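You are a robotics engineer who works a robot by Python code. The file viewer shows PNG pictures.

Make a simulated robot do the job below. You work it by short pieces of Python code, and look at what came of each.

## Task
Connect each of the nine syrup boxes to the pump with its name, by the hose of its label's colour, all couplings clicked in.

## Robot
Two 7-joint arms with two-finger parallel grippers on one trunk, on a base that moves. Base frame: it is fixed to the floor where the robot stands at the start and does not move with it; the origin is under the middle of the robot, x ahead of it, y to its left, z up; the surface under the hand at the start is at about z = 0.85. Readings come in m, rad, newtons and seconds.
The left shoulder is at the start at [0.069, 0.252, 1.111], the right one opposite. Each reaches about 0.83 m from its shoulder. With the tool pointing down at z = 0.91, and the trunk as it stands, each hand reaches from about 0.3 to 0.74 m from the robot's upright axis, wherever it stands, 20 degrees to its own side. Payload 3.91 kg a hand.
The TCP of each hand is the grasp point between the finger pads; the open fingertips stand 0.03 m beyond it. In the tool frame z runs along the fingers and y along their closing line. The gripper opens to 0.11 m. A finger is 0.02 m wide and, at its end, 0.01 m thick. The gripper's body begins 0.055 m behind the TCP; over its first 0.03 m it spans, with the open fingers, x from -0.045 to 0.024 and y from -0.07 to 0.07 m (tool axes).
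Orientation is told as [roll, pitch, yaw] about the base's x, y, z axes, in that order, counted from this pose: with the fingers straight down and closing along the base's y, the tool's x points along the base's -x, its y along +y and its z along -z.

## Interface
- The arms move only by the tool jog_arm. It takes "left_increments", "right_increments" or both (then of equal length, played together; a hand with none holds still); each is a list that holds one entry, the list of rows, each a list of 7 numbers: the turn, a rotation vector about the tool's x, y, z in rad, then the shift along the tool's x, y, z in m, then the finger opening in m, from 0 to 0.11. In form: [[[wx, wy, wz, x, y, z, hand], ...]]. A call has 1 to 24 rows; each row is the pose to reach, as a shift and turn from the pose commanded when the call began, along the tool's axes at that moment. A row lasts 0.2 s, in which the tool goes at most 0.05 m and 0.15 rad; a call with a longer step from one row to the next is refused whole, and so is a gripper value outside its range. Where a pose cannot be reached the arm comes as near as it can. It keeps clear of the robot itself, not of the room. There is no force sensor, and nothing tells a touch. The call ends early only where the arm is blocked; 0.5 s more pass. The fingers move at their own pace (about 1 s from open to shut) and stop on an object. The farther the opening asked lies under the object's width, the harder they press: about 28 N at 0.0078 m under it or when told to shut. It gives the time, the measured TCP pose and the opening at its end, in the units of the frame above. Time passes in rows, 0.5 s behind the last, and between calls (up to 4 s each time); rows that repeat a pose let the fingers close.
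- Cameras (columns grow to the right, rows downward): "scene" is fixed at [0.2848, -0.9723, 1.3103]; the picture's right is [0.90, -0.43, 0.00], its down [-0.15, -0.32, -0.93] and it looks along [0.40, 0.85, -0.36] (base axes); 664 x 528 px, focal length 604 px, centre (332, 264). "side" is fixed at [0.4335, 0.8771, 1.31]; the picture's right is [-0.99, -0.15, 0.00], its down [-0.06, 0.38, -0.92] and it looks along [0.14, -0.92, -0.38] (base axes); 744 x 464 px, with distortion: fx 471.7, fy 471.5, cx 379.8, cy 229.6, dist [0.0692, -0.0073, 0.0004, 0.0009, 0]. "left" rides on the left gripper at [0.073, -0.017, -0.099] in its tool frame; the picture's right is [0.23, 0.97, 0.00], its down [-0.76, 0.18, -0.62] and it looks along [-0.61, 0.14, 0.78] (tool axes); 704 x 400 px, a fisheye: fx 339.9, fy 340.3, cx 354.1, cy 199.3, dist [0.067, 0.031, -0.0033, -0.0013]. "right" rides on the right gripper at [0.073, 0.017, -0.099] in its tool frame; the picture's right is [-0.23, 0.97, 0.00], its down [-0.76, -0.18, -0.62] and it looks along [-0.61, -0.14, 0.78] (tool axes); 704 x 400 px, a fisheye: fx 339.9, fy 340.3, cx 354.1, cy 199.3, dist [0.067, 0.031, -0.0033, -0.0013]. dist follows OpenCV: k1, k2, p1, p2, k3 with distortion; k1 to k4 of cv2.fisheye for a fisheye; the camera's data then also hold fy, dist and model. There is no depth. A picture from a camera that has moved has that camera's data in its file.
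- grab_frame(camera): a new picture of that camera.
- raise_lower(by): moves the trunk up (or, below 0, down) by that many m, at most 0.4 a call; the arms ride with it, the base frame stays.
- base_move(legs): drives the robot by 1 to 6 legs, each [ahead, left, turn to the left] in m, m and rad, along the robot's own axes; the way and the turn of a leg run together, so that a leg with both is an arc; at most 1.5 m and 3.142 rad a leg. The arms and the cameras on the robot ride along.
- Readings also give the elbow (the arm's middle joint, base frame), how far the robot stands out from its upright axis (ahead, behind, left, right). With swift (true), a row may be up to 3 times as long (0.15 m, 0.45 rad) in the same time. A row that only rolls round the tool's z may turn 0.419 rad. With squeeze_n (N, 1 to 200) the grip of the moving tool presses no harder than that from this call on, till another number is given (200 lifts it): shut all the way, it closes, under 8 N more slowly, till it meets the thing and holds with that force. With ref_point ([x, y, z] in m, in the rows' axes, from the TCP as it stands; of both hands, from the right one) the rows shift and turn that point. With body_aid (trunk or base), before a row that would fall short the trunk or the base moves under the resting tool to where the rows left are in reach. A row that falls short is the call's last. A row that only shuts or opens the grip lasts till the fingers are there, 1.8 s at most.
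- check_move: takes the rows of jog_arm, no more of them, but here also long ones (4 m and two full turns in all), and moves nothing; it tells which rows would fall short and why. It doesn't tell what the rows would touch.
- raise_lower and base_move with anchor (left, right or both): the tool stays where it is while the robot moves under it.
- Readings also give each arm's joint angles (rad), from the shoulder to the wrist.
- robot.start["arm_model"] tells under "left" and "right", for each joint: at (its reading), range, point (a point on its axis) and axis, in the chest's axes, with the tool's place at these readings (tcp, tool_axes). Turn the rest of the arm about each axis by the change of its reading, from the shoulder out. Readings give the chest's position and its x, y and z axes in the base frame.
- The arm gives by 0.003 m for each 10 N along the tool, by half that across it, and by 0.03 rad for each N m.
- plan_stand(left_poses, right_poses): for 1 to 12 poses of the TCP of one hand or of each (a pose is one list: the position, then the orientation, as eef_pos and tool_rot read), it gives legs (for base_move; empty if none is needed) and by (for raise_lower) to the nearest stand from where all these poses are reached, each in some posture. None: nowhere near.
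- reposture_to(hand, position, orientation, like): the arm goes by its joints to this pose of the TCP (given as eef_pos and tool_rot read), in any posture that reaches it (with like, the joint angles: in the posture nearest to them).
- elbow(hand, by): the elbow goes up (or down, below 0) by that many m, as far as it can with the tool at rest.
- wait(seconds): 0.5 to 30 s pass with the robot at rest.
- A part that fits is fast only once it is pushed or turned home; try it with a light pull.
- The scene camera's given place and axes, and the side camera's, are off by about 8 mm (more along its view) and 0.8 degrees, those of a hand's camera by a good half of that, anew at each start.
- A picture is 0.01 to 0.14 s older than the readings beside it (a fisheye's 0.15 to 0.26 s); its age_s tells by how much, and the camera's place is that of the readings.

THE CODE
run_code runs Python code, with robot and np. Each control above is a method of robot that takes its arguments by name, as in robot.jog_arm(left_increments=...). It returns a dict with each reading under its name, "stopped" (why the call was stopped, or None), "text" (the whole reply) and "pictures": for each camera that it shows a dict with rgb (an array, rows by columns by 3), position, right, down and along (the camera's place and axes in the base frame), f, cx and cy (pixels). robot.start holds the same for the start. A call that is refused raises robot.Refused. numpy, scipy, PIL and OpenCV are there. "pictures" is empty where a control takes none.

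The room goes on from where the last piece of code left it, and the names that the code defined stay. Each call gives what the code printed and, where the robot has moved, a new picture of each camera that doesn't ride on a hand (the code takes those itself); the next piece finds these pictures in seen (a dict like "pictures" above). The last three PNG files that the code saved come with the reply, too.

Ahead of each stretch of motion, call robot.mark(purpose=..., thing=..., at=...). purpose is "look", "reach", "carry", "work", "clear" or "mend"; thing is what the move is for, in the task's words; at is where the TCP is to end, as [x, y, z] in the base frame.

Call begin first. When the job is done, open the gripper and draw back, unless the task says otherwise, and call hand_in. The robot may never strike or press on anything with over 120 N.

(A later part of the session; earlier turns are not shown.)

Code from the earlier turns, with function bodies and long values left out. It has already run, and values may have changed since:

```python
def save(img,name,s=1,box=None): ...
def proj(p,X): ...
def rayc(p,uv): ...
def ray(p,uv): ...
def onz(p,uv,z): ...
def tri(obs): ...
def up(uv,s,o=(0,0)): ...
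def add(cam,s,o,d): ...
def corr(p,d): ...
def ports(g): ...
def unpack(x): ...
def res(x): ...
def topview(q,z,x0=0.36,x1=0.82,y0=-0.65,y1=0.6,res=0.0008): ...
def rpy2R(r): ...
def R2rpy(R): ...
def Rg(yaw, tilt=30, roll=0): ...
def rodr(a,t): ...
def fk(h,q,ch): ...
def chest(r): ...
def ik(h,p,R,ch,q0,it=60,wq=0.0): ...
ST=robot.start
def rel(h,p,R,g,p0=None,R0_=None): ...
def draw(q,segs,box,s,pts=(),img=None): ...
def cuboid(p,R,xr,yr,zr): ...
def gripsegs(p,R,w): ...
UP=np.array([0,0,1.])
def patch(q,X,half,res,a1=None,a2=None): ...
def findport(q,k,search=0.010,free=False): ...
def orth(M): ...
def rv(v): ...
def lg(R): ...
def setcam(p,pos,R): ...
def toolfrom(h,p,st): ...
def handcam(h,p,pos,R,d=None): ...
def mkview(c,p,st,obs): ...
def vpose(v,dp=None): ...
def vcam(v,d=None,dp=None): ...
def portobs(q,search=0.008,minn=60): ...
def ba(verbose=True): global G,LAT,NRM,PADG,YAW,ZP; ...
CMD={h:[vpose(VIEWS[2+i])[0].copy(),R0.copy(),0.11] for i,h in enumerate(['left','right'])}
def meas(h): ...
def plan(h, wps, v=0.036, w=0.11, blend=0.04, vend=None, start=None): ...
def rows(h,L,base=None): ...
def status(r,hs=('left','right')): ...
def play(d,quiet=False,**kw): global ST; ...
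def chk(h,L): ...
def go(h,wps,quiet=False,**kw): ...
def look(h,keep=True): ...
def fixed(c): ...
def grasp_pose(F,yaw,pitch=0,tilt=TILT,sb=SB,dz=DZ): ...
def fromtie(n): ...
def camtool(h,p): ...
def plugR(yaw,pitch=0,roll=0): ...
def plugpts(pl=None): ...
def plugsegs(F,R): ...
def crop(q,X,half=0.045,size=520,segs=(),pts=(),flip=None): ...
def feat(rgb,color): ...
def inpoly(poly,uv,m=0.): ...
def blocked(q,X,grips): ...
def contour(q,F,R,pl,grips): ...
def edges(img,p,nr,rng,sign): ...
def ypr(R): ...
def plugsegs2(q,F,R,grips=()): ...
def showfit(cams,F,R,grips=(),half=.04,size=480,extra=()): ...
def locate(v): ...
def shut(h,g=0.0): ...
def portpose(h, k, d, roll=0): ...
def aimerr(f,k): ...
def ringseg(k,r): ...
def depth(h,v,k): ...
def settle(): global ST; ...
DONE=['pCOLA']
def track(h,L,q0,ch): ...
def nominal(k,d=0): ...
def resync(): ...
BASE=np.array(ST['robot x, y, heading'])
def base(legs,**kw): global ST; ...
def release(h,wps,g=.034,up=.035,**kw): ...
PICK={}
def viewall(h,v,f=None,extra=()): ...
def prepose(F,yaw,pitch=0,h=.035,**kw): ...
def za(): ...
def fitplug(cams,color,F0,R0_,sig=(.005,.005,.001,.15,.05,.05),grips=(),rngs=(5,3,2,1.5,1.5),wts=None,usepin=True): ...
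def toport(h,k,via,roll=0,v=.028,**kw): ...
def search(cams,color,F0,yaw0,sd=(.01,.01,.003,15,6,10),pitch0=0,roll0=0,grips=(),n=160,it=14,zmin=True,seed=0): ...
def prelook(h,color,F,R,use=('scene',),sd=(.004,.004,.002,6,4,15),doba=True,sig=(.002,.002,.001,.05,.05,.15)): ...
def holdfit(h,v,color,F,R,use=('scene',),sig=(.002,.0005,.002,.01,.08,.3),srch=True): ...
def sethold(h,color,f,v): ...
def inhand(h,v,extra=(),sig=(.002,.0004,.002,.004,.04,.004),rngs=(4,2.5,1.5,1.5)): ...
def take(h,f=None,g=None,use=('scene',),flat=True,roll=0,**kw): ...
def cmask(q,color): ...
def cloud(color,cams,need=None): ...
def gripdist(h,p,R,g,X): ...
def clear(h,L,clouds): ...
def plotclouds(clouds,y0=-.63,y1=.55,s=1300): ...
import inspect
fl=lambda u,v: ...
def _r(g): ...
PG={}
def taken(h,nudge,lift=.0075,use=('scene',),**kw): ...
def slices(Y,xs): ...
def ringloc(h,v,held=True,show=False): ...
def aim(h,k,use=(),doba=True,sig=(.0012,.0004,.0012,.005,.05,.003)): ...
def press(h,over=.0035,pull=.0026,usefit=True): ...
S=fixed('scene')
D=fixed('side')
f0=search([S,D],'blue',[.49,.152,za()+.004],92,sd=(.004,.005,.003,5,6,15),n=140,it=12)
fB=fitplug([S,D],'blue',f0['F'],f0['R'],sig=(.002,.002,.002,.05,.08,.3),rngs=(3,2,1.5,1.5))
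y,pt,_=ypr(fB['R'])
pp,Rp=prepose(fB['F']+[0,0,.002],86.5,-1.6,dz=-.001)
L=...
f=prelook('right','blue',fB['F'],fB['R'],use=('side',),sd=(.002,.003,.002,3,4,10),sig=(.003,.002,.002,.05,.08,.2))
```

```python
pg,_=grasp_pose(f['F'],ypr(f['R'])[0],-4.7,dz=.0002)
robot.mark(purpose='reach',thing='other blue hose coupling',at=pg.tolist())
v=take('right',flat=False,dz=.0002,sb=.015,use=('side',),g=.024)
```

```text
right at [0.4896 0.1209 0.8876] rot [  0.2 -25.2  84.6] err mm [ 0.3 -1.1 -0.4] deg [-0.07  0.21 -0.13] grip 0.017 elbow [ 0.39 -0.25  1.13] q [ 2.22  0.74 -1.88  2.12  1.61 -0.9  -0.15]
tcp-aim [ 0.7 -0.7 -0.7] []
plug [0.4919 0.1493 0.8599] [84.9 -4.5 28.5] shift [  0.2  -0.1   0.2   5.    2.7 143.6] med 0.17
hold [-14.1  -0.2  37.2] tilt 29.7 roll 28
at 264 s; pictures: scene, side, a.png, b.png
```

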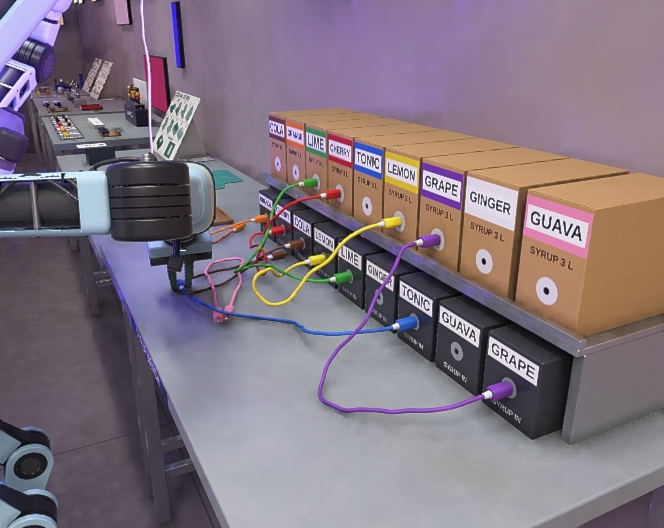

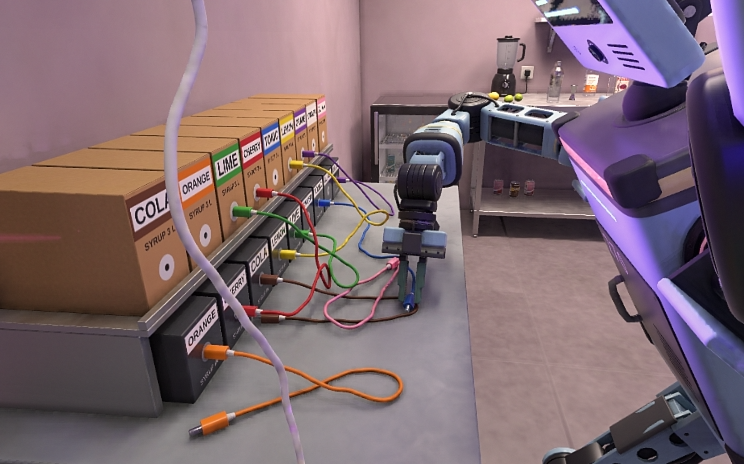

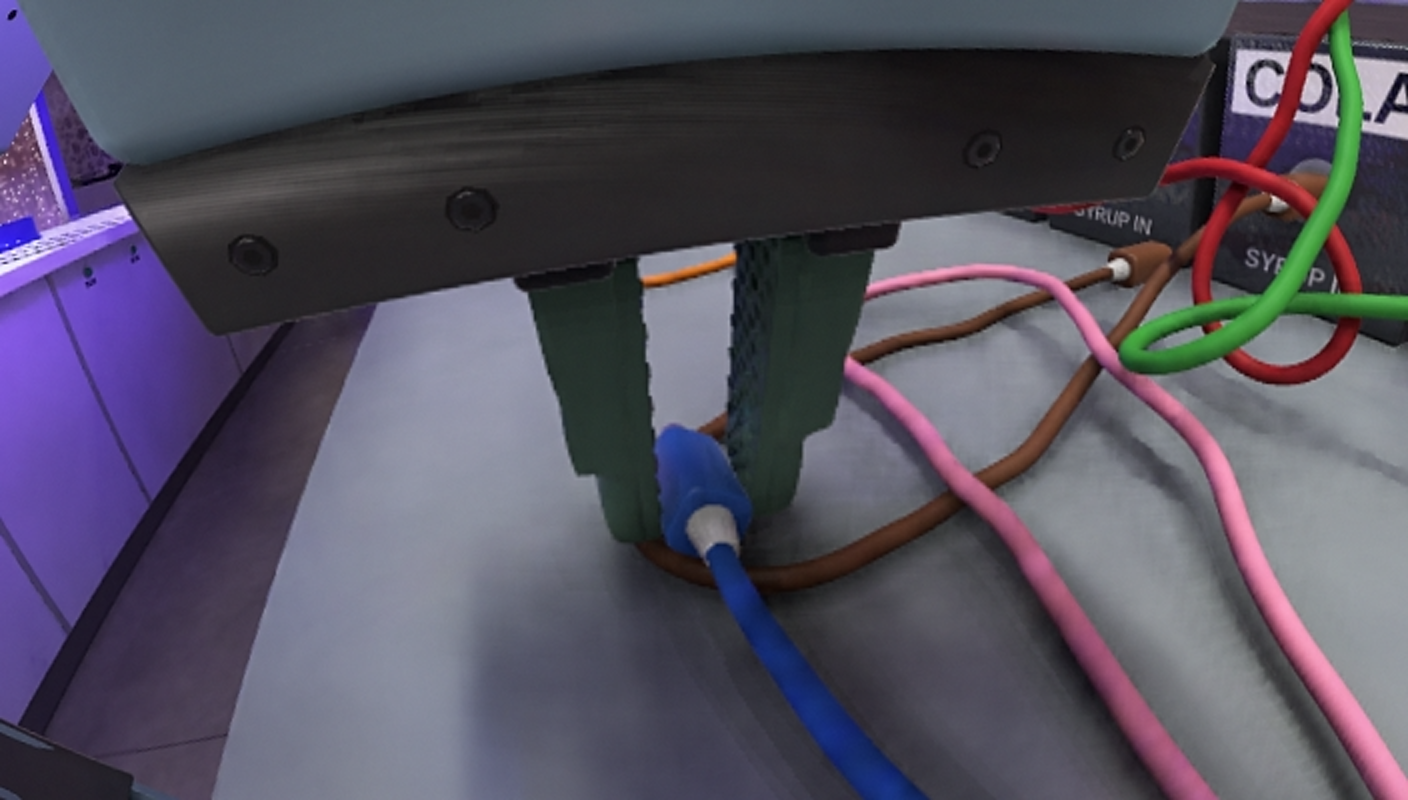

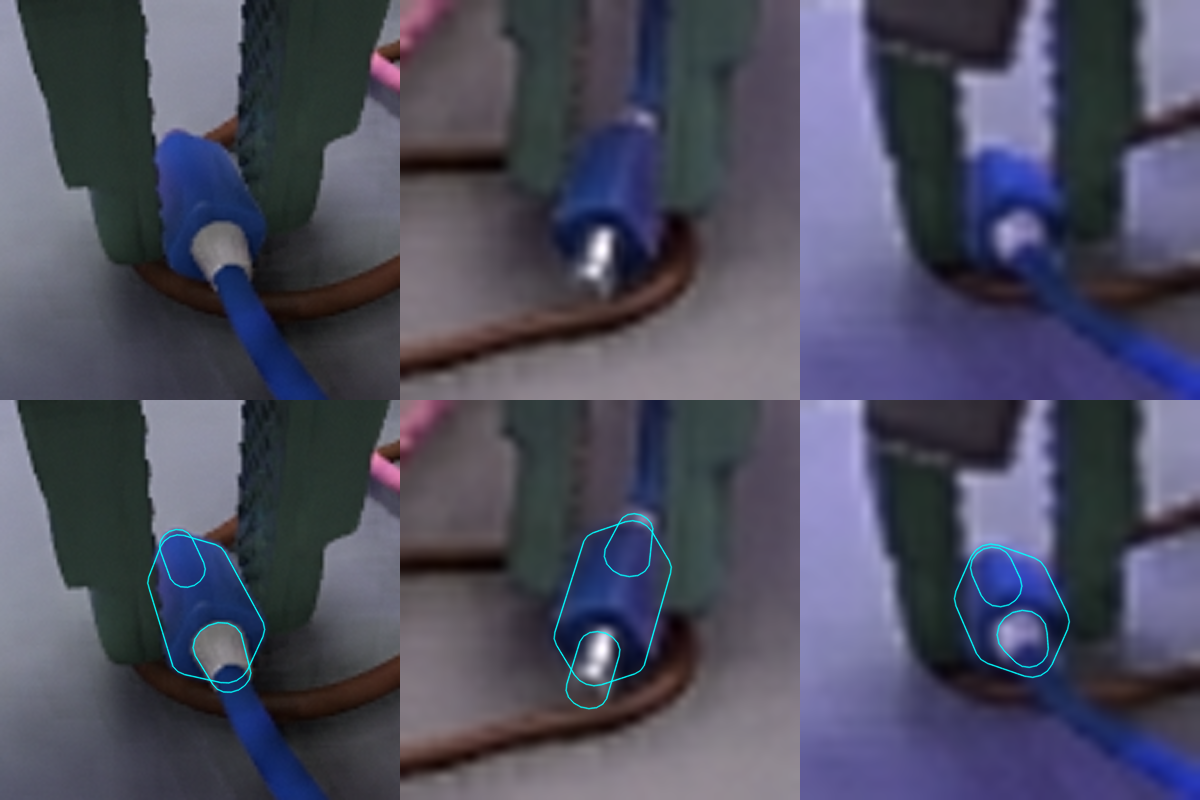

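```python
pp,Rp=portpose('right','bTONIC',.027)
robot.mark(purpose='carry',thing='blue hose coupling to the TONIC box',at=pp.tolist())
p0=CMD['right'][0]
via=[(p0+[0,-.012,.045],None,0),(np.array([.48,.0,1.0]),Rg(85),0),(np.array([.495,-.10,1.065]),Rg(62),0),(np.array([.59,-.09,1.12]),Rg(22),0),(np.array([.67,-.06,1.085]),Rg(3),0)]
toport('right','bTONIC',via,v=.028)
f=aim('right','bTONIC',use=('scene',))
```

```text
right at [ 0.7374 -0.0569  1.0568] rot [ -0.5 -29.9   1.4] err mm [-1.   0.9  0.9] deg [-0.44 -0.18  0.25] grip 0.017 elbow [ 0.39 -0.23  1.19] q [ 2.43  0.69 -1.79  1.4   1.49 -1.23  0.72]
rings [('bLIME', 24), ('bCHERRY', 36), ('pLIME', 9), ('bTONIC', 13), ('pGINGER', 48), ('bLEMON', 37), ('bGRAPE', 36)] tip moved [-0.   -0.02  0.06] bias 0.04 med 0.10
ports ['pGINGER', 'pGUAVA', 'bGINGER'] dp [ 0.5 -1.   0.2 -0.1  0.1  0.1] act-cmd [-0.1  0.1  0.1]
aim by hold [-13.3   0.1   0.3] by fit [-14.    0.2   0.5] [ 1.3 -0.  28.6] shift [-0.7  0.2  0.2  1.  -5.6 14.3] bias [ 0.5  0.6  0.2 -0. ] med 0.22
at 271 s; pictures: scene, side, a.png, b.png
```

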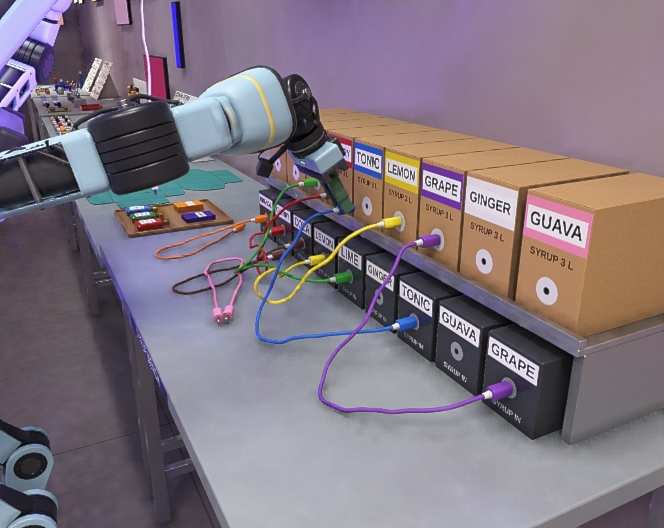

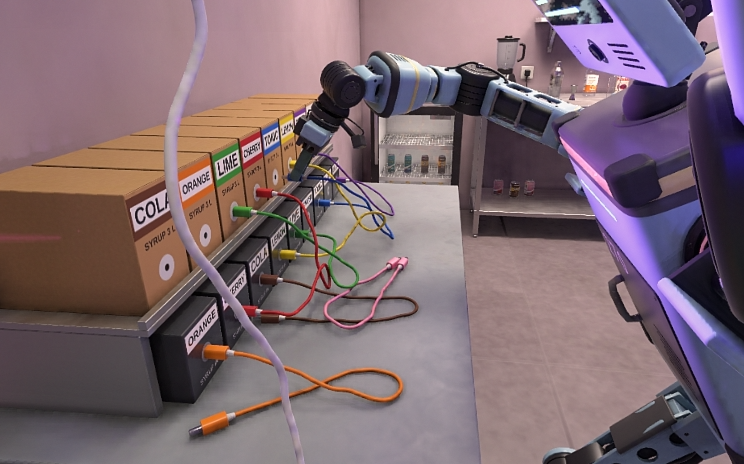

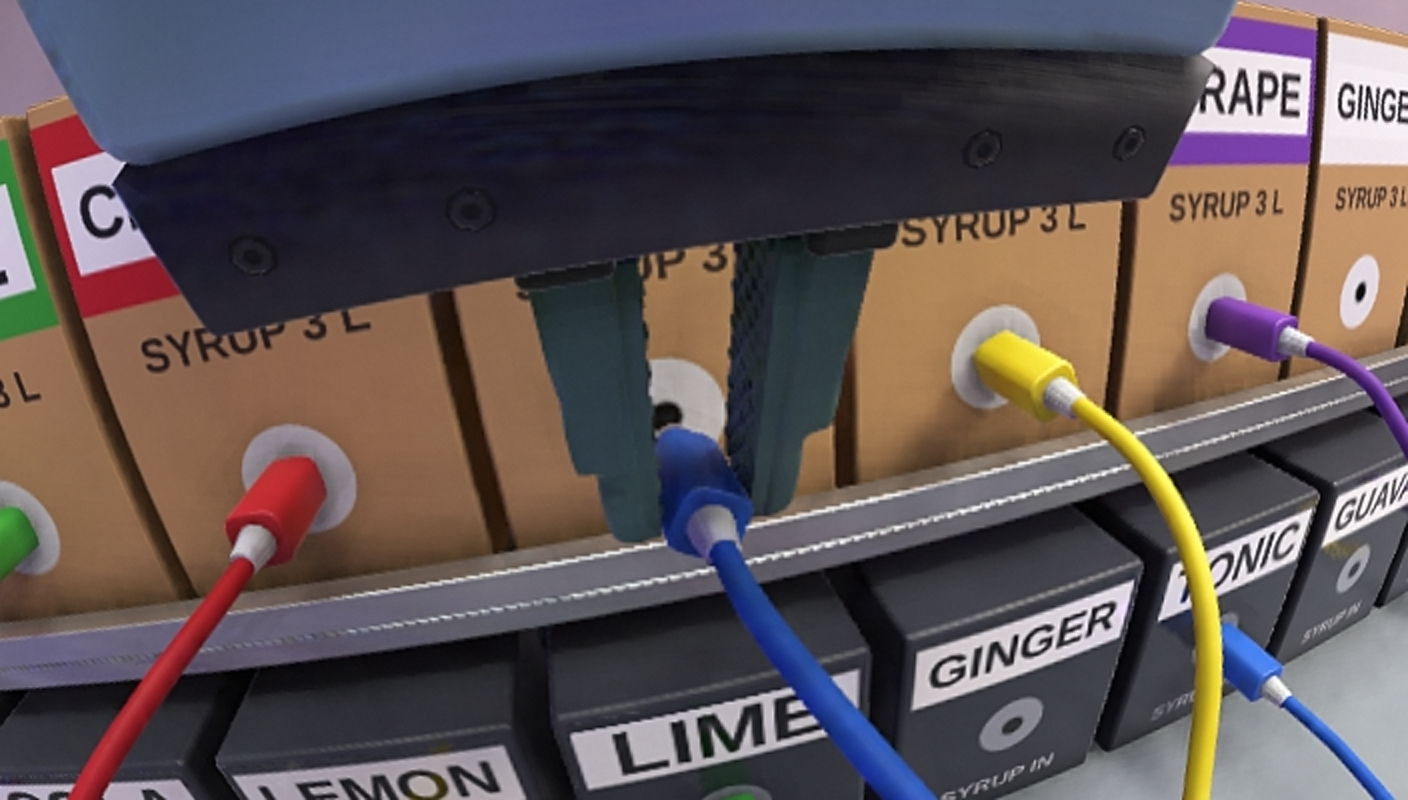

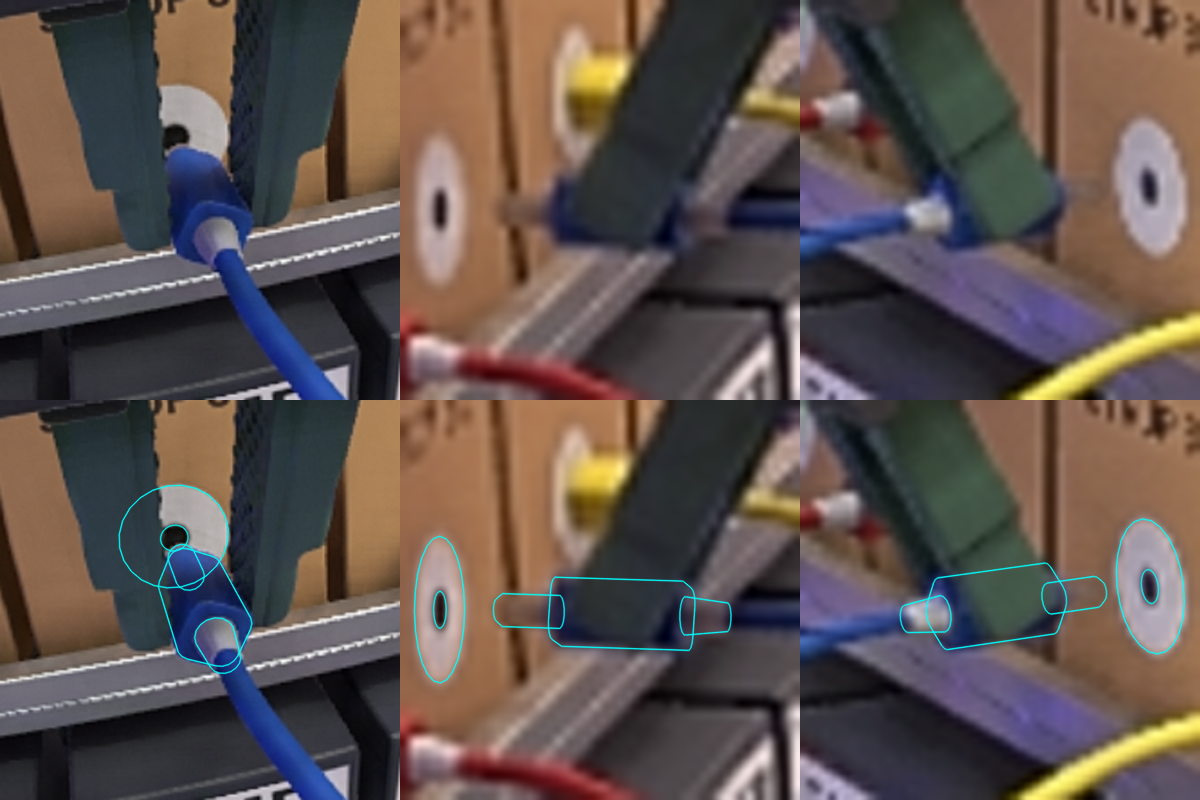

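```python
ok=press('right')
S=fixed('scene'); D=fixed('side')
for nm,F0,y0 in [('K1',(0.520,-0.033),-100),('K2',(0.535,-0.035),-112)]:
    f0=search([S,D],'pink',[*F0,za()+.0005],y0,sd=(.002,.003,.001,4,2,8),n=120,it=10)
    f=fitplug([S,D],'pink',f0['F'],f0['R'],sig=(.002,.002,.001,.05,.03,.15),rngs=(2,1.5,1.5)); PG[nm]=f; print(nm,f0['F'],ypr(f0['R']),f['F'],ypr(f['R']))
save(np.hstack([showfit([S,D],PG[k]['F'],PG[k]['R'],size=350,half=.05) for k in ['K1','K2']]),'a.png')
save(topview(D,.858,x0=.39,x1=.70,y0=-.15,y1=.3,res=.0004),'c.png')
```

```text
hold [-13.6  -0.1  36.6] tilt 29.9 roll 29
pressed: reading from seat [-0.1 -1.5  0.9]
rings [('bCHERRY', 37), ('bTONIC', 8), ('pGINGER', 30), ('bLEMON', 37), ('bGRAPE', 36)] tip moved [-0.69 -0.22  0.28] bias 0.03 med 0.08
pulled by 2.6: reading [ 0.5 -0.9  0.6] face by ports [-0.8 -0.1 -0.1] [] slip [-0.1  0.   0.   0.5 -2.5  2.4] grip 0.017
K1 [ 0.5184 -0.0368  0.8588] [-99.8  -0.1  -9.8] [ 0.5176 -0.038   0.8588] [-100.    -0.1  -11.8]
K2 [ 0.5301 -0.0358  0.8584] [-120.4    0.3    1.4] [ 0.5316 -0.0365  0.8587] [-118.3   -0.2    1.5]
at 274 s; pictures: scene, side, b.png, a.png, c.png
```

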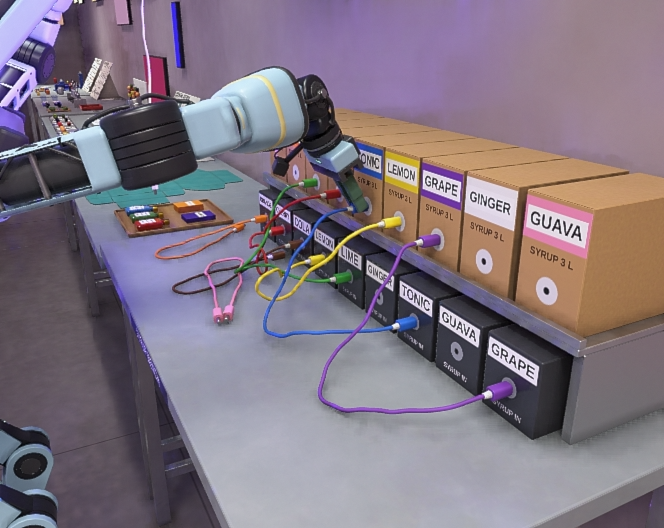

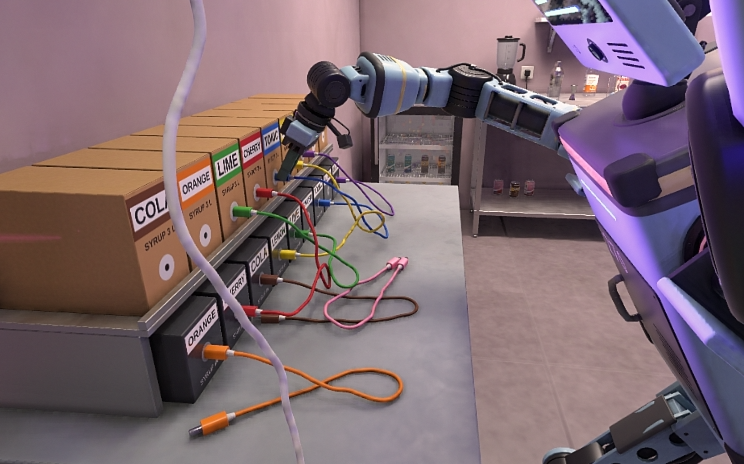

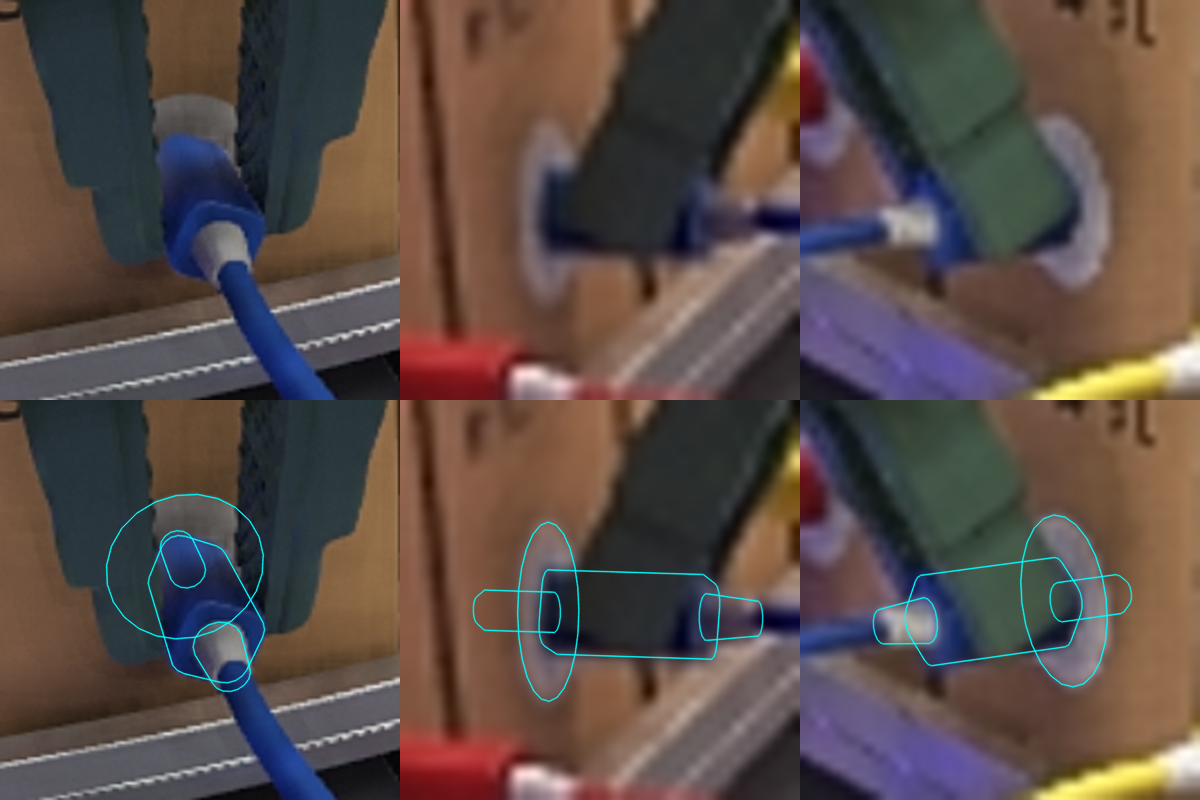

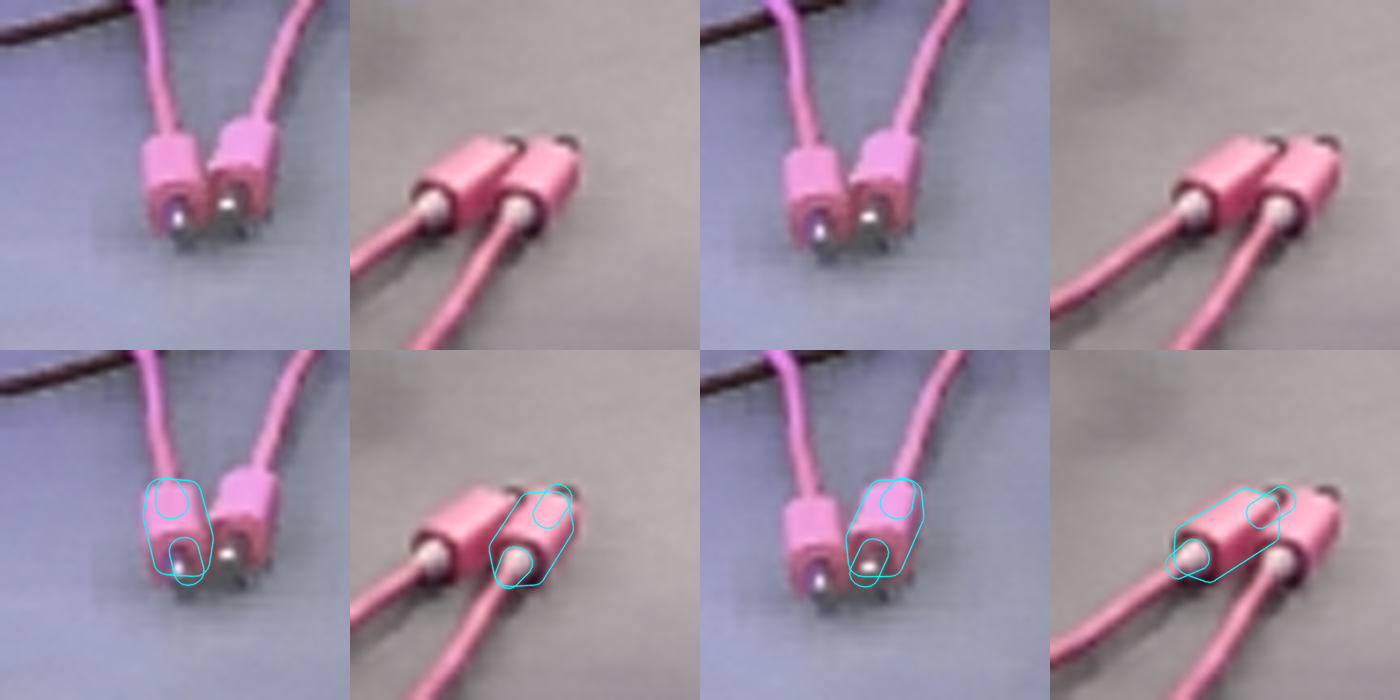

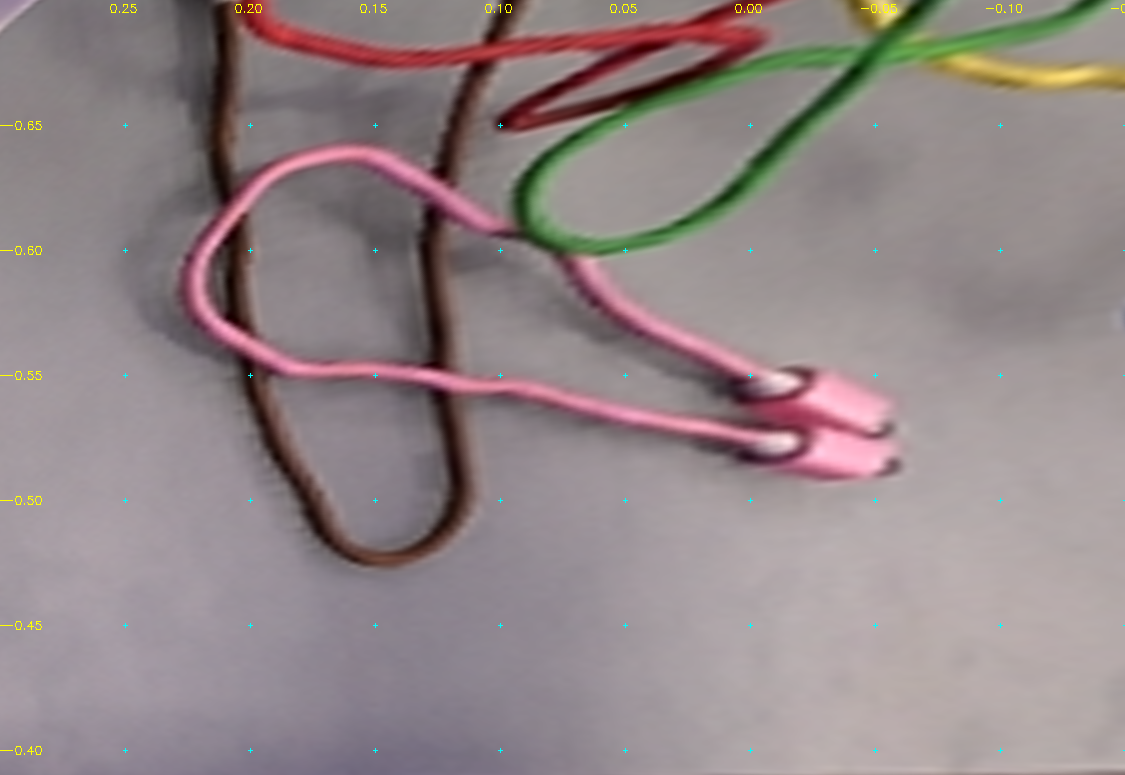

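```python
DONE.append('bTONIC')
print([ (j['range']) for j in robot.start['arm_model']['right']['joints']] if 'joints' in robot.start['arm_model']['right'] else robot.start['arm_model']['right'].keys())
fK=PG['K1']; pg,Rp=grasp_pose(fK['F'],-100,0,dz=-.001,sb=.036); pp=pg+UP*.03
robot.mark(purpose='reach',thing='pink hose coupling',at=pp.tolist())
L=release('right',[(np.array([.66,-.05,1.11]),Rg(-15),.022),(np.array([.54,-.02,1.05]),Rg(-70),.022),(pp+[-.01,0,.055],Rp,.022),(pp,Rp,.022)],g=.028,v=.032)
print(chk('right',L[::2]+[(pp-UP*.03,Rp,.022)]))
play({'right':L})
f=prelook('right','pink',fK['F'],fK['R'],use=('scene',),sd=(.0015,.002,.001,2,2,5))
v=PICK['right']['v']; S=fixed('scene')
r0=search([vcam(v),S],'pink',PG['K2']['F'],-118,sd=(.0015,.002,.001,2,2,5),n=100,it=10); print('K2',r0['F'],ypr(r0['R']),[((r0['F']-r0['R'][:,0]*d-f['F'])@plugR(ypr(f['R'])[0],0)*1e3).round(1) for d in (0,.03,.04)])
```

```text
dict_keys(['at', 'range', 'point', 'axis', 'slides', 'tcp', 'tool_axes'])
every row is in reach
right at [0.5258 0.0115 0.9149] rot [ -0.2 -30.3 -99.5] err mm [-0.6 -0.7  1.1] deg [-0.22  0.24  0.42] grip 0.0232 elbow [ 0.42 -0.15  1.21] q [ 2.45  0.42 -2.12  1.82  1.76 -1.64  3.  ]
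ports [] dp [0. 0. 0. 0. 0. 0.] act-cmd [-0.5 -1.2  1. ]
search [ 0.5174 -0.0393  0.8592] [-98.7  -0.7 -11.7] 0.49
plug [ 0.5149 -0.0385  0.8592] [-102.8   -0.3    3.7] sd [ 0.8  0.2  0.5  8.5 14.9 45.5] med 0.16 za 0.8579
K2 [ 0.5296 -0.0374  0.8584] [-119.2   -0.9    1.8] [array([-4.4, 14.2, -0.8]), array([-33.2,  22.6,  -0.3]), array([-42.8,  25.4,  -0.2])]
at 279 s; pictures: scene, side, a.png, b.png
```

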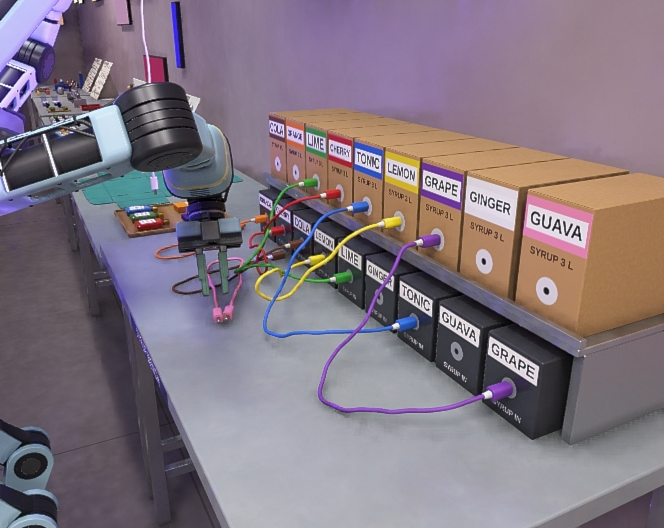

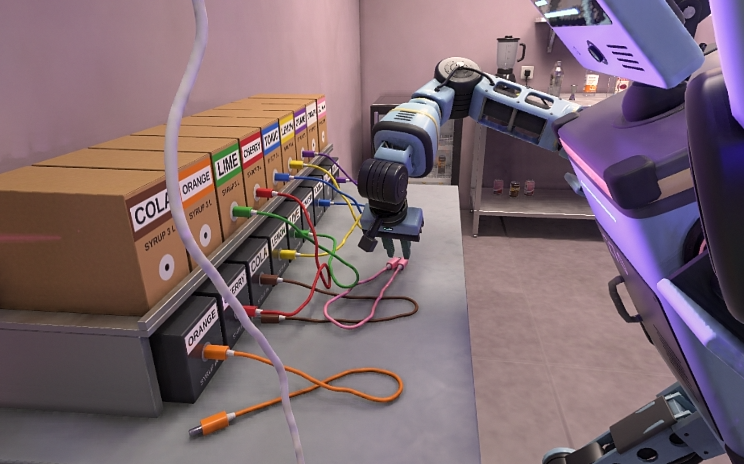

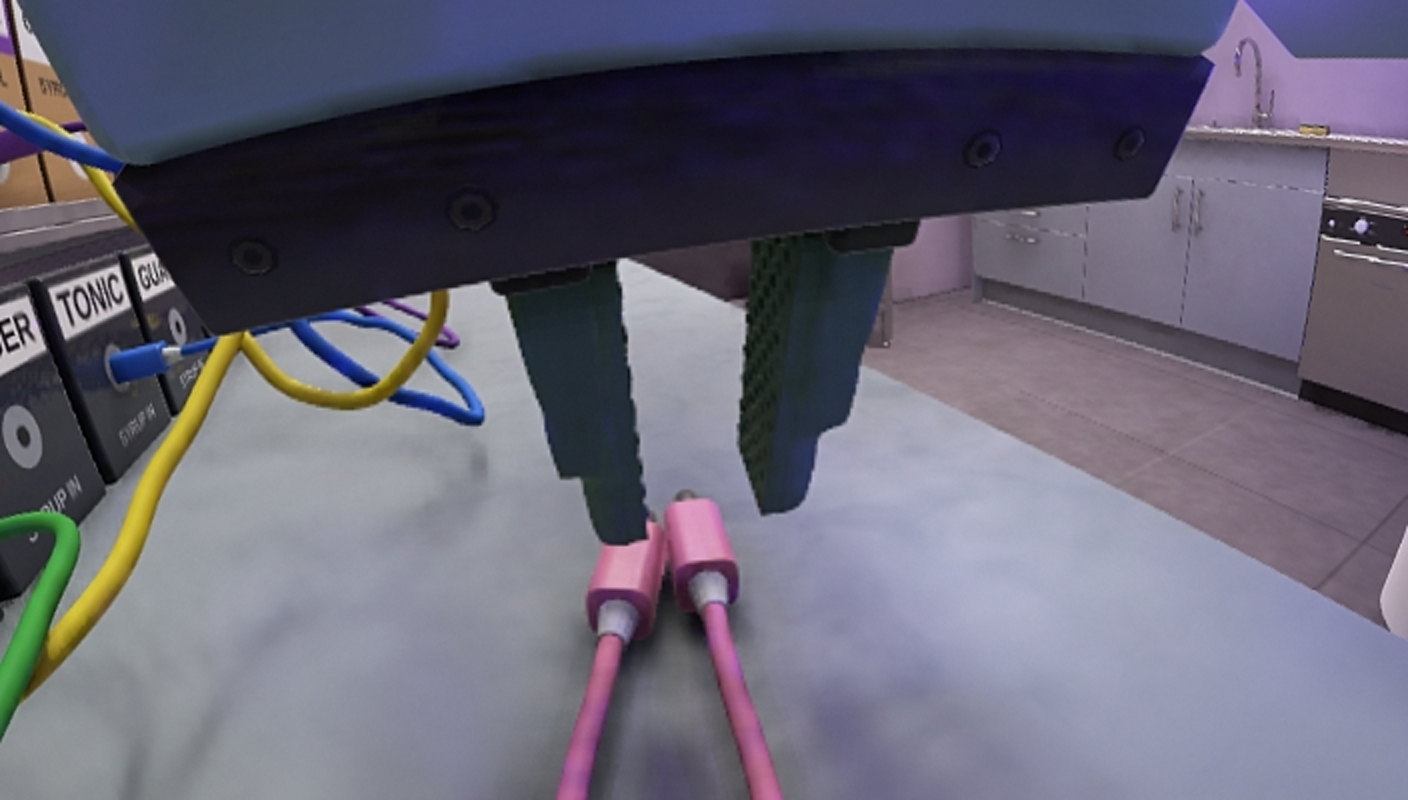

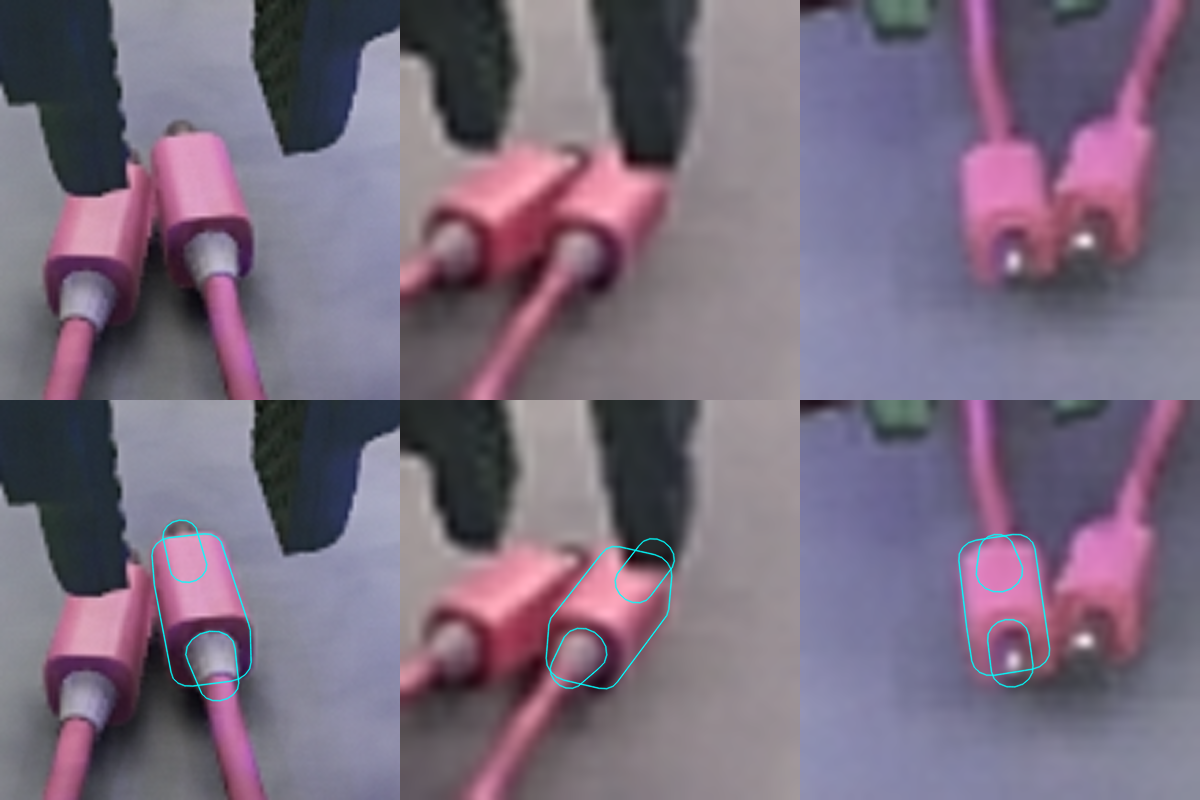

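```python
h='right'; f=PICK[h]['f']; y=ypr(f['R'])[0]; Rq=plugR(y,0); a,lat=Rq[:,0],Rq[:,1]
pg,_=grasp_pose(f['F'],y,0,dz=-.002,sb=.0145); R=Rg(-100.5); pg=pg+(Rg(y)[:,2]-R[:,2])*.03
robot.mark(purpose='reach',thing='pink hose coupling',at=pg.tolist())
o=CMD[h][0]-vpose(PICK[h]['v'])[0]; b=pg+o-a*.032
L=plan(h,[(b-lat*.004+UP*.014,R,.022),(b-lat*.004,R,.022)],v=.012,blend=.004)
L+=[(b-lat*.002,R,.04),(b,R,.056),(b,R,.056),(b,R,.03),(b+a*.004,R,.021),(b+a*.014,R,.021),(b+a*.024,R,.021),(pg+o,R,.021)]
print(chk(h,L)); play({h:L})
f=prelook('right','pink',f['F'],f['R'],use=('scene',),sd=(.0015,.002,.001,3,2,5))
p,Rt=vpose(PICK[h]['v']); print('plug in tool',((f['F']-p)@Rt*1e3).round(1))
```

```text
every row is in reach
right at [ 0.5206 -0.0085  0.884 ] rot [   0.2  -30.3 -100.3] err mm [-0.7 -0.   1.8] deg [-0.28 -0.15  0.35] grip 0.0203 elbow [ 0.43 -0.14  1.22] q [ 2.51  0.38 -2.31  1.85  1.78 -1.47  3.01]
ports [] dp [0. 0. 0. 0. 0. 0.] act-cmd [-0.4 -0.   0.7]
search [ 0.5159 -0.0383  0.859 ] [-103.3   -1.5    5.7] 0.44
plug [ 0.5155 -0.0393  0.8587] [-103.    -1.     6.3] sd [ 0.9  0.2  0.5  6.5 10.8 37.4] med 0.25 za 0.8579
plug in tool [-14.8   0.1  36.7]
at 284 s; pictures: scene, side, a.png, b.png
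```

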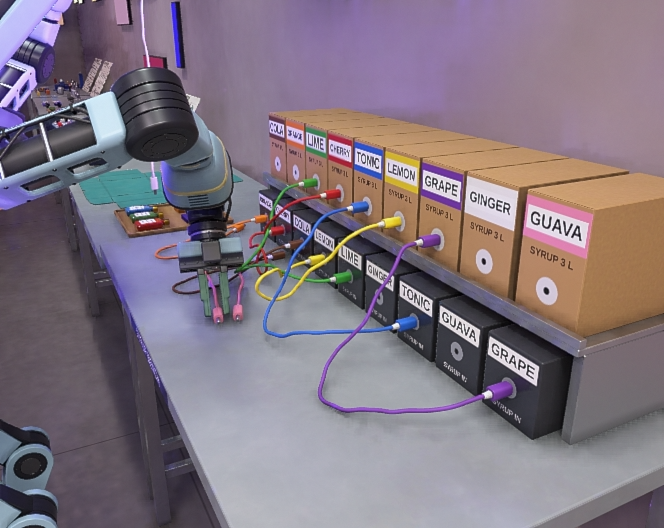

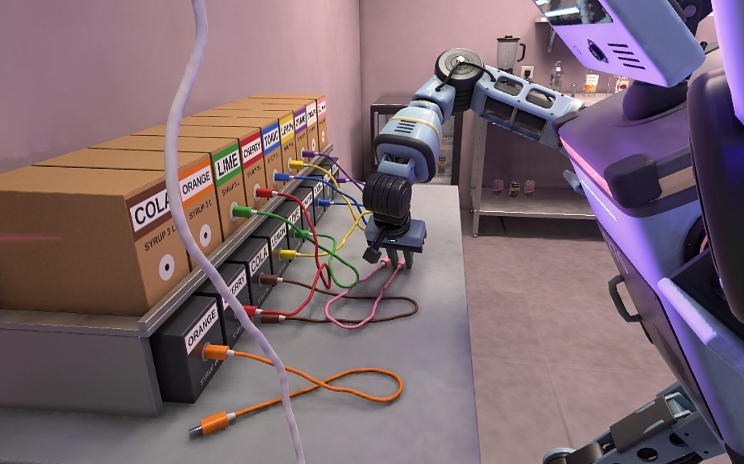

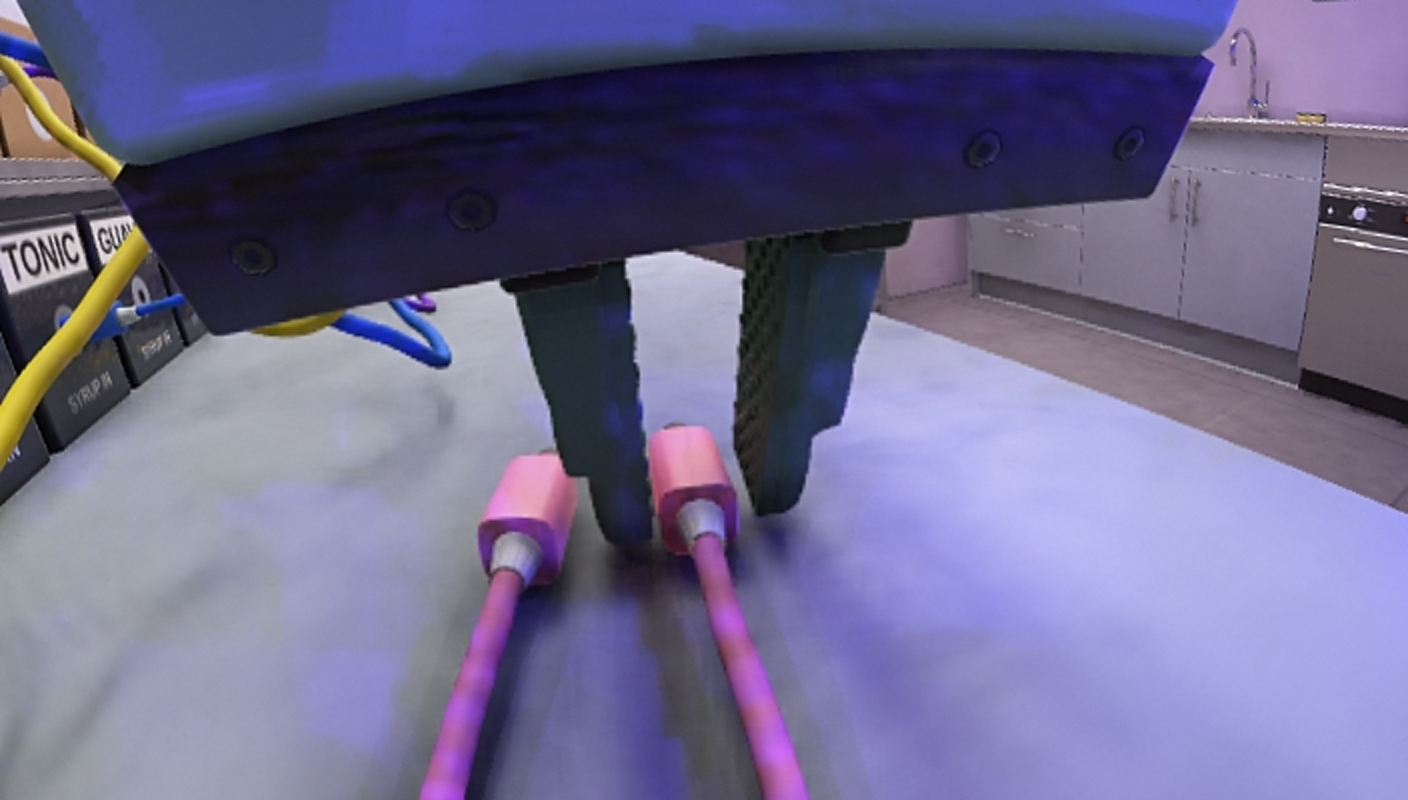

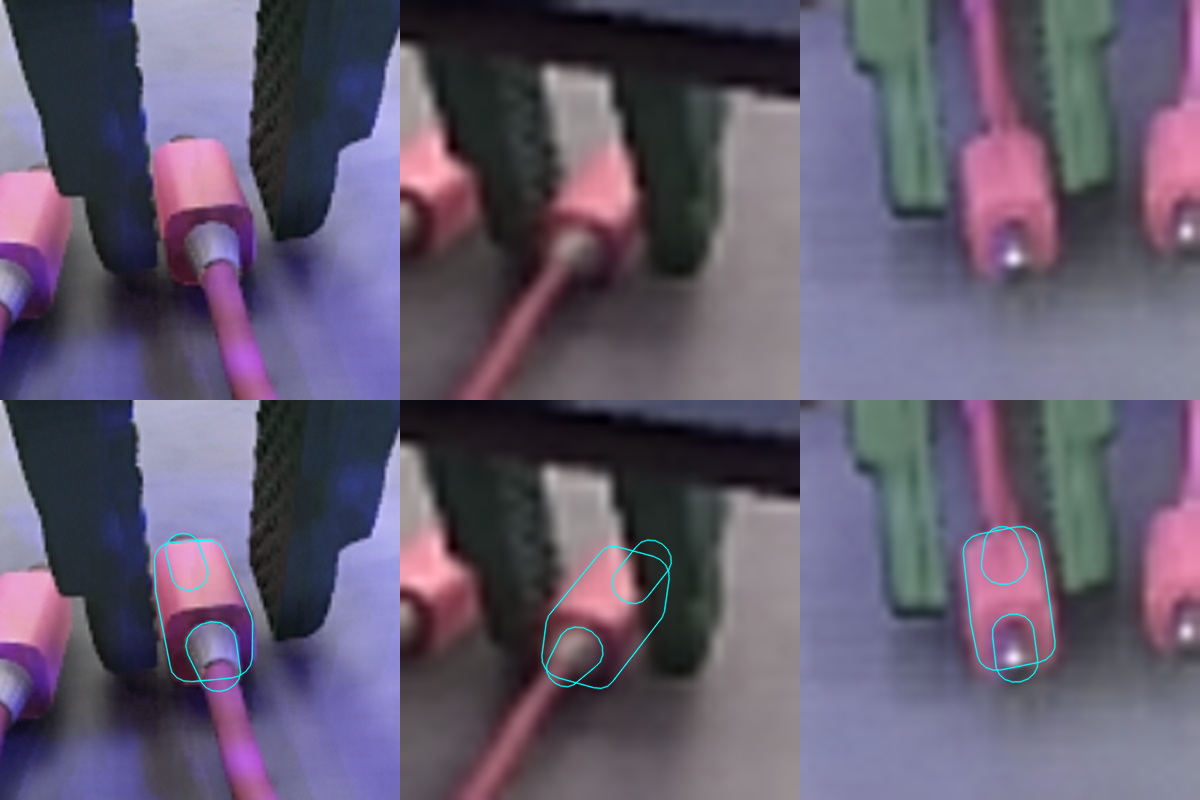

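```python
p,R,_=CMD[h]; play({h:[(p,R,0.)]})
v=locate(look(h,False))
f2=holdfit(h,v,'pink',f['F'],f['R'],('scene',),sig=(.002,.0005,.001,.01,.05))
print('plug',f2['F'],ypr(f2['R']),'shift',(f2['x']*1e3).round(1),'med %.2f'%f2['med']); sethold(h,'pink',f2,v); viewall(h,v,f2)
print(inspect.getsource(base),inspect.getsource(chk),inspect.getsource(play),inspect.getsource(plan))
print(robot.start['arm_model']['left']['range'], BASE, ST['left_joints'] if 'left_joints' in ST else [k for k in ST if k not in ('pictures','text')])
```

```text
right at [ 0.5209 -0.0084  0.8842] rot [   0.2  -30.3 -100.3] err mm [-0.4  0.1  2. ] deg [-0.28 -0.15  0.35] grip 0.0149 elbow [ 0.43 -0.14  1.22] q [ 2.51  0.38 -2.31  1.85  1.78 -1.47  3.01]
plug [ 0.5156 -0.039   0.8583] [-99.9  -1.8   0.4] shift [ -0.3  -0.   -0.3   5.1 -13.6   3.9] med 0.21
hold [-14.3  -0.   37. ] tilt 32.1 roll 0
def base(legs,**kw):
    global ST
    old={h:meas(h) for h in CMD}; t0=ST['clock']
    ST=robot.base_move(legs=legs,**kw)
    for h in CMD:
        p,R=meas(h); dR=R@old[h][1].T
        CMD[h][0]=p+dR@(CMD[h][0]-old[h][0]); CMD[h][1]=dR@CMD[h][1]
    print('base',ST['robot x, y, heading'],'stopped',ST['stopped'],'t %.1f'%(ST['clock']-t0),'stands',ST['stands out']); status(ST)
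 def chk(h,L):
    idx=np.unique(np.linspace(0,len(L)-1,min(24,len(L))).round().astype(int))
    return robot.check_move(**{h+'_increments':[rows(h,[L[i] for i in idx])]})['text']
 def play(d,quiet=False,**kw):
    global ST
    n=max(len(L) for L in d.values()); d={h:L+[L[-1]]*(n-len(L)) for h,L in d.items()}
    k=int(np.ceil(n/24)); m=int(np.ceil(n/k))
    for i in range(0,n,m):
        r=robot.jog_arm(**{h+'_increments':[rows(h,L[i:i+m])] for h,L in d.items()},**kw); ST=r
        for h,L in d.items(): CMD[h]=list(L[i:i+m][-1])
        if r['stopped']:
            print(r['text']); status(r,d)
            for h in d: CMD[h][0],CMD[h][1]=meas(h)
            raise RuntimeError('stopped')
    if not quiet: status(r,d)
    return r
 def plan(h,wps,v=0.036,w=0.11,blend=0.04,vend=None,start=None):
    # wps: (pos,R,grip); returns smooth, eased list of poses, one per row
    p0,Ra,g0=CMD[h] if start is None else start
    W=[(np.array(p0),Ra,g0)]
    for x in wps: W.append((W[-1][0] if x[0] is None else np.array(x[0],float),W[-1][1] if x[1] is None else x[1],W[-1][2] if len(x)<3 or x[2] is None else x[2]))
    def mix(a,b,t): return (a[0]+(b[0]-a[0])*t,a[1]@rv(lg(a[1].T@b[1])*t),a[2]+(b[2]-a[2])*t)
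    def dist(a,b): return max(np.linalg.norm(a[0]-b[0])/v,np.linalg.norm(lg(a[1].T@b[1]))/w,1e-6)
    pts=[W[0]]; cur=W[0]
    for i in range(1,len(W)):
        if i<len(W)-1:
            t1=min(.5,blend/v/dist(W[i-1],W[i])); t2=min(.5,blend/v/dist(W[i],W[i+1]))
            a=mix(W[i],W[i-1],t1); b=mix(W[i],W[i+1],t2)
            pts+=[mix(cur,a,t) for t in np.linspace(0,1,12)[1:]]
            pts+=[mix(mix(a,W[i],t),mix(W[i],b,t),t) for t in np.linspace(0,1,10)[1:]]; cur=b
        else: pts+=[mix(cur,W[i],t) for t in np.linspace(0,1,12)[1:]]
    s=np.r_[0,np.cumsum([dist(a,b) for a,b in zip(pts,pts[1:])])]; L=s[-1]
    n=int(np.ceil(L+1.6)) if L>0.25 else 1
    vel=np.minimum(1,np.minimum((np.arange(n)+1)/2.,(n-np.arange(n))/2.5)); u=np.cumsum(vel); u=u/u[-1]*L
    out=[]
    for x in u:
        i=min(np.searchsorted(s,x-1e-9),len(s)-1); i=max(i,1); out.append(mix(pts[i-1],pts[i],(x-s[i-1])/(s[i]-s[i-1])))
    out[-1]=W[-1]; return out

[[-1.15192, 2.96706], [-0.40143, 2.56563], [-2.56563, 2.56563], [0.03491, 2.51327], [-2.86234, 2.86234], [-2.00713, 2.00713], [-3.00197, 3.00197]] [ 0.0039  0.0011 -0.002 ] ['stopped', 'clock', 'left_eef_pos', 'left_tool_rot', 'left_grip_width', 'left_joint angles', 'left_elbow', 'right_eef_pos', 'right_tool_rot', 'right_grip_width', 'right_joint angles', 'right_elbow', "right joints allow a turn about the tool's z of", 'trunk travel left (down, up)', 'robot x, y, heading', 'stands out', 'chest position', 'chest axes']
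at 284 s; pictures: scene, side, a.png, b.png
```

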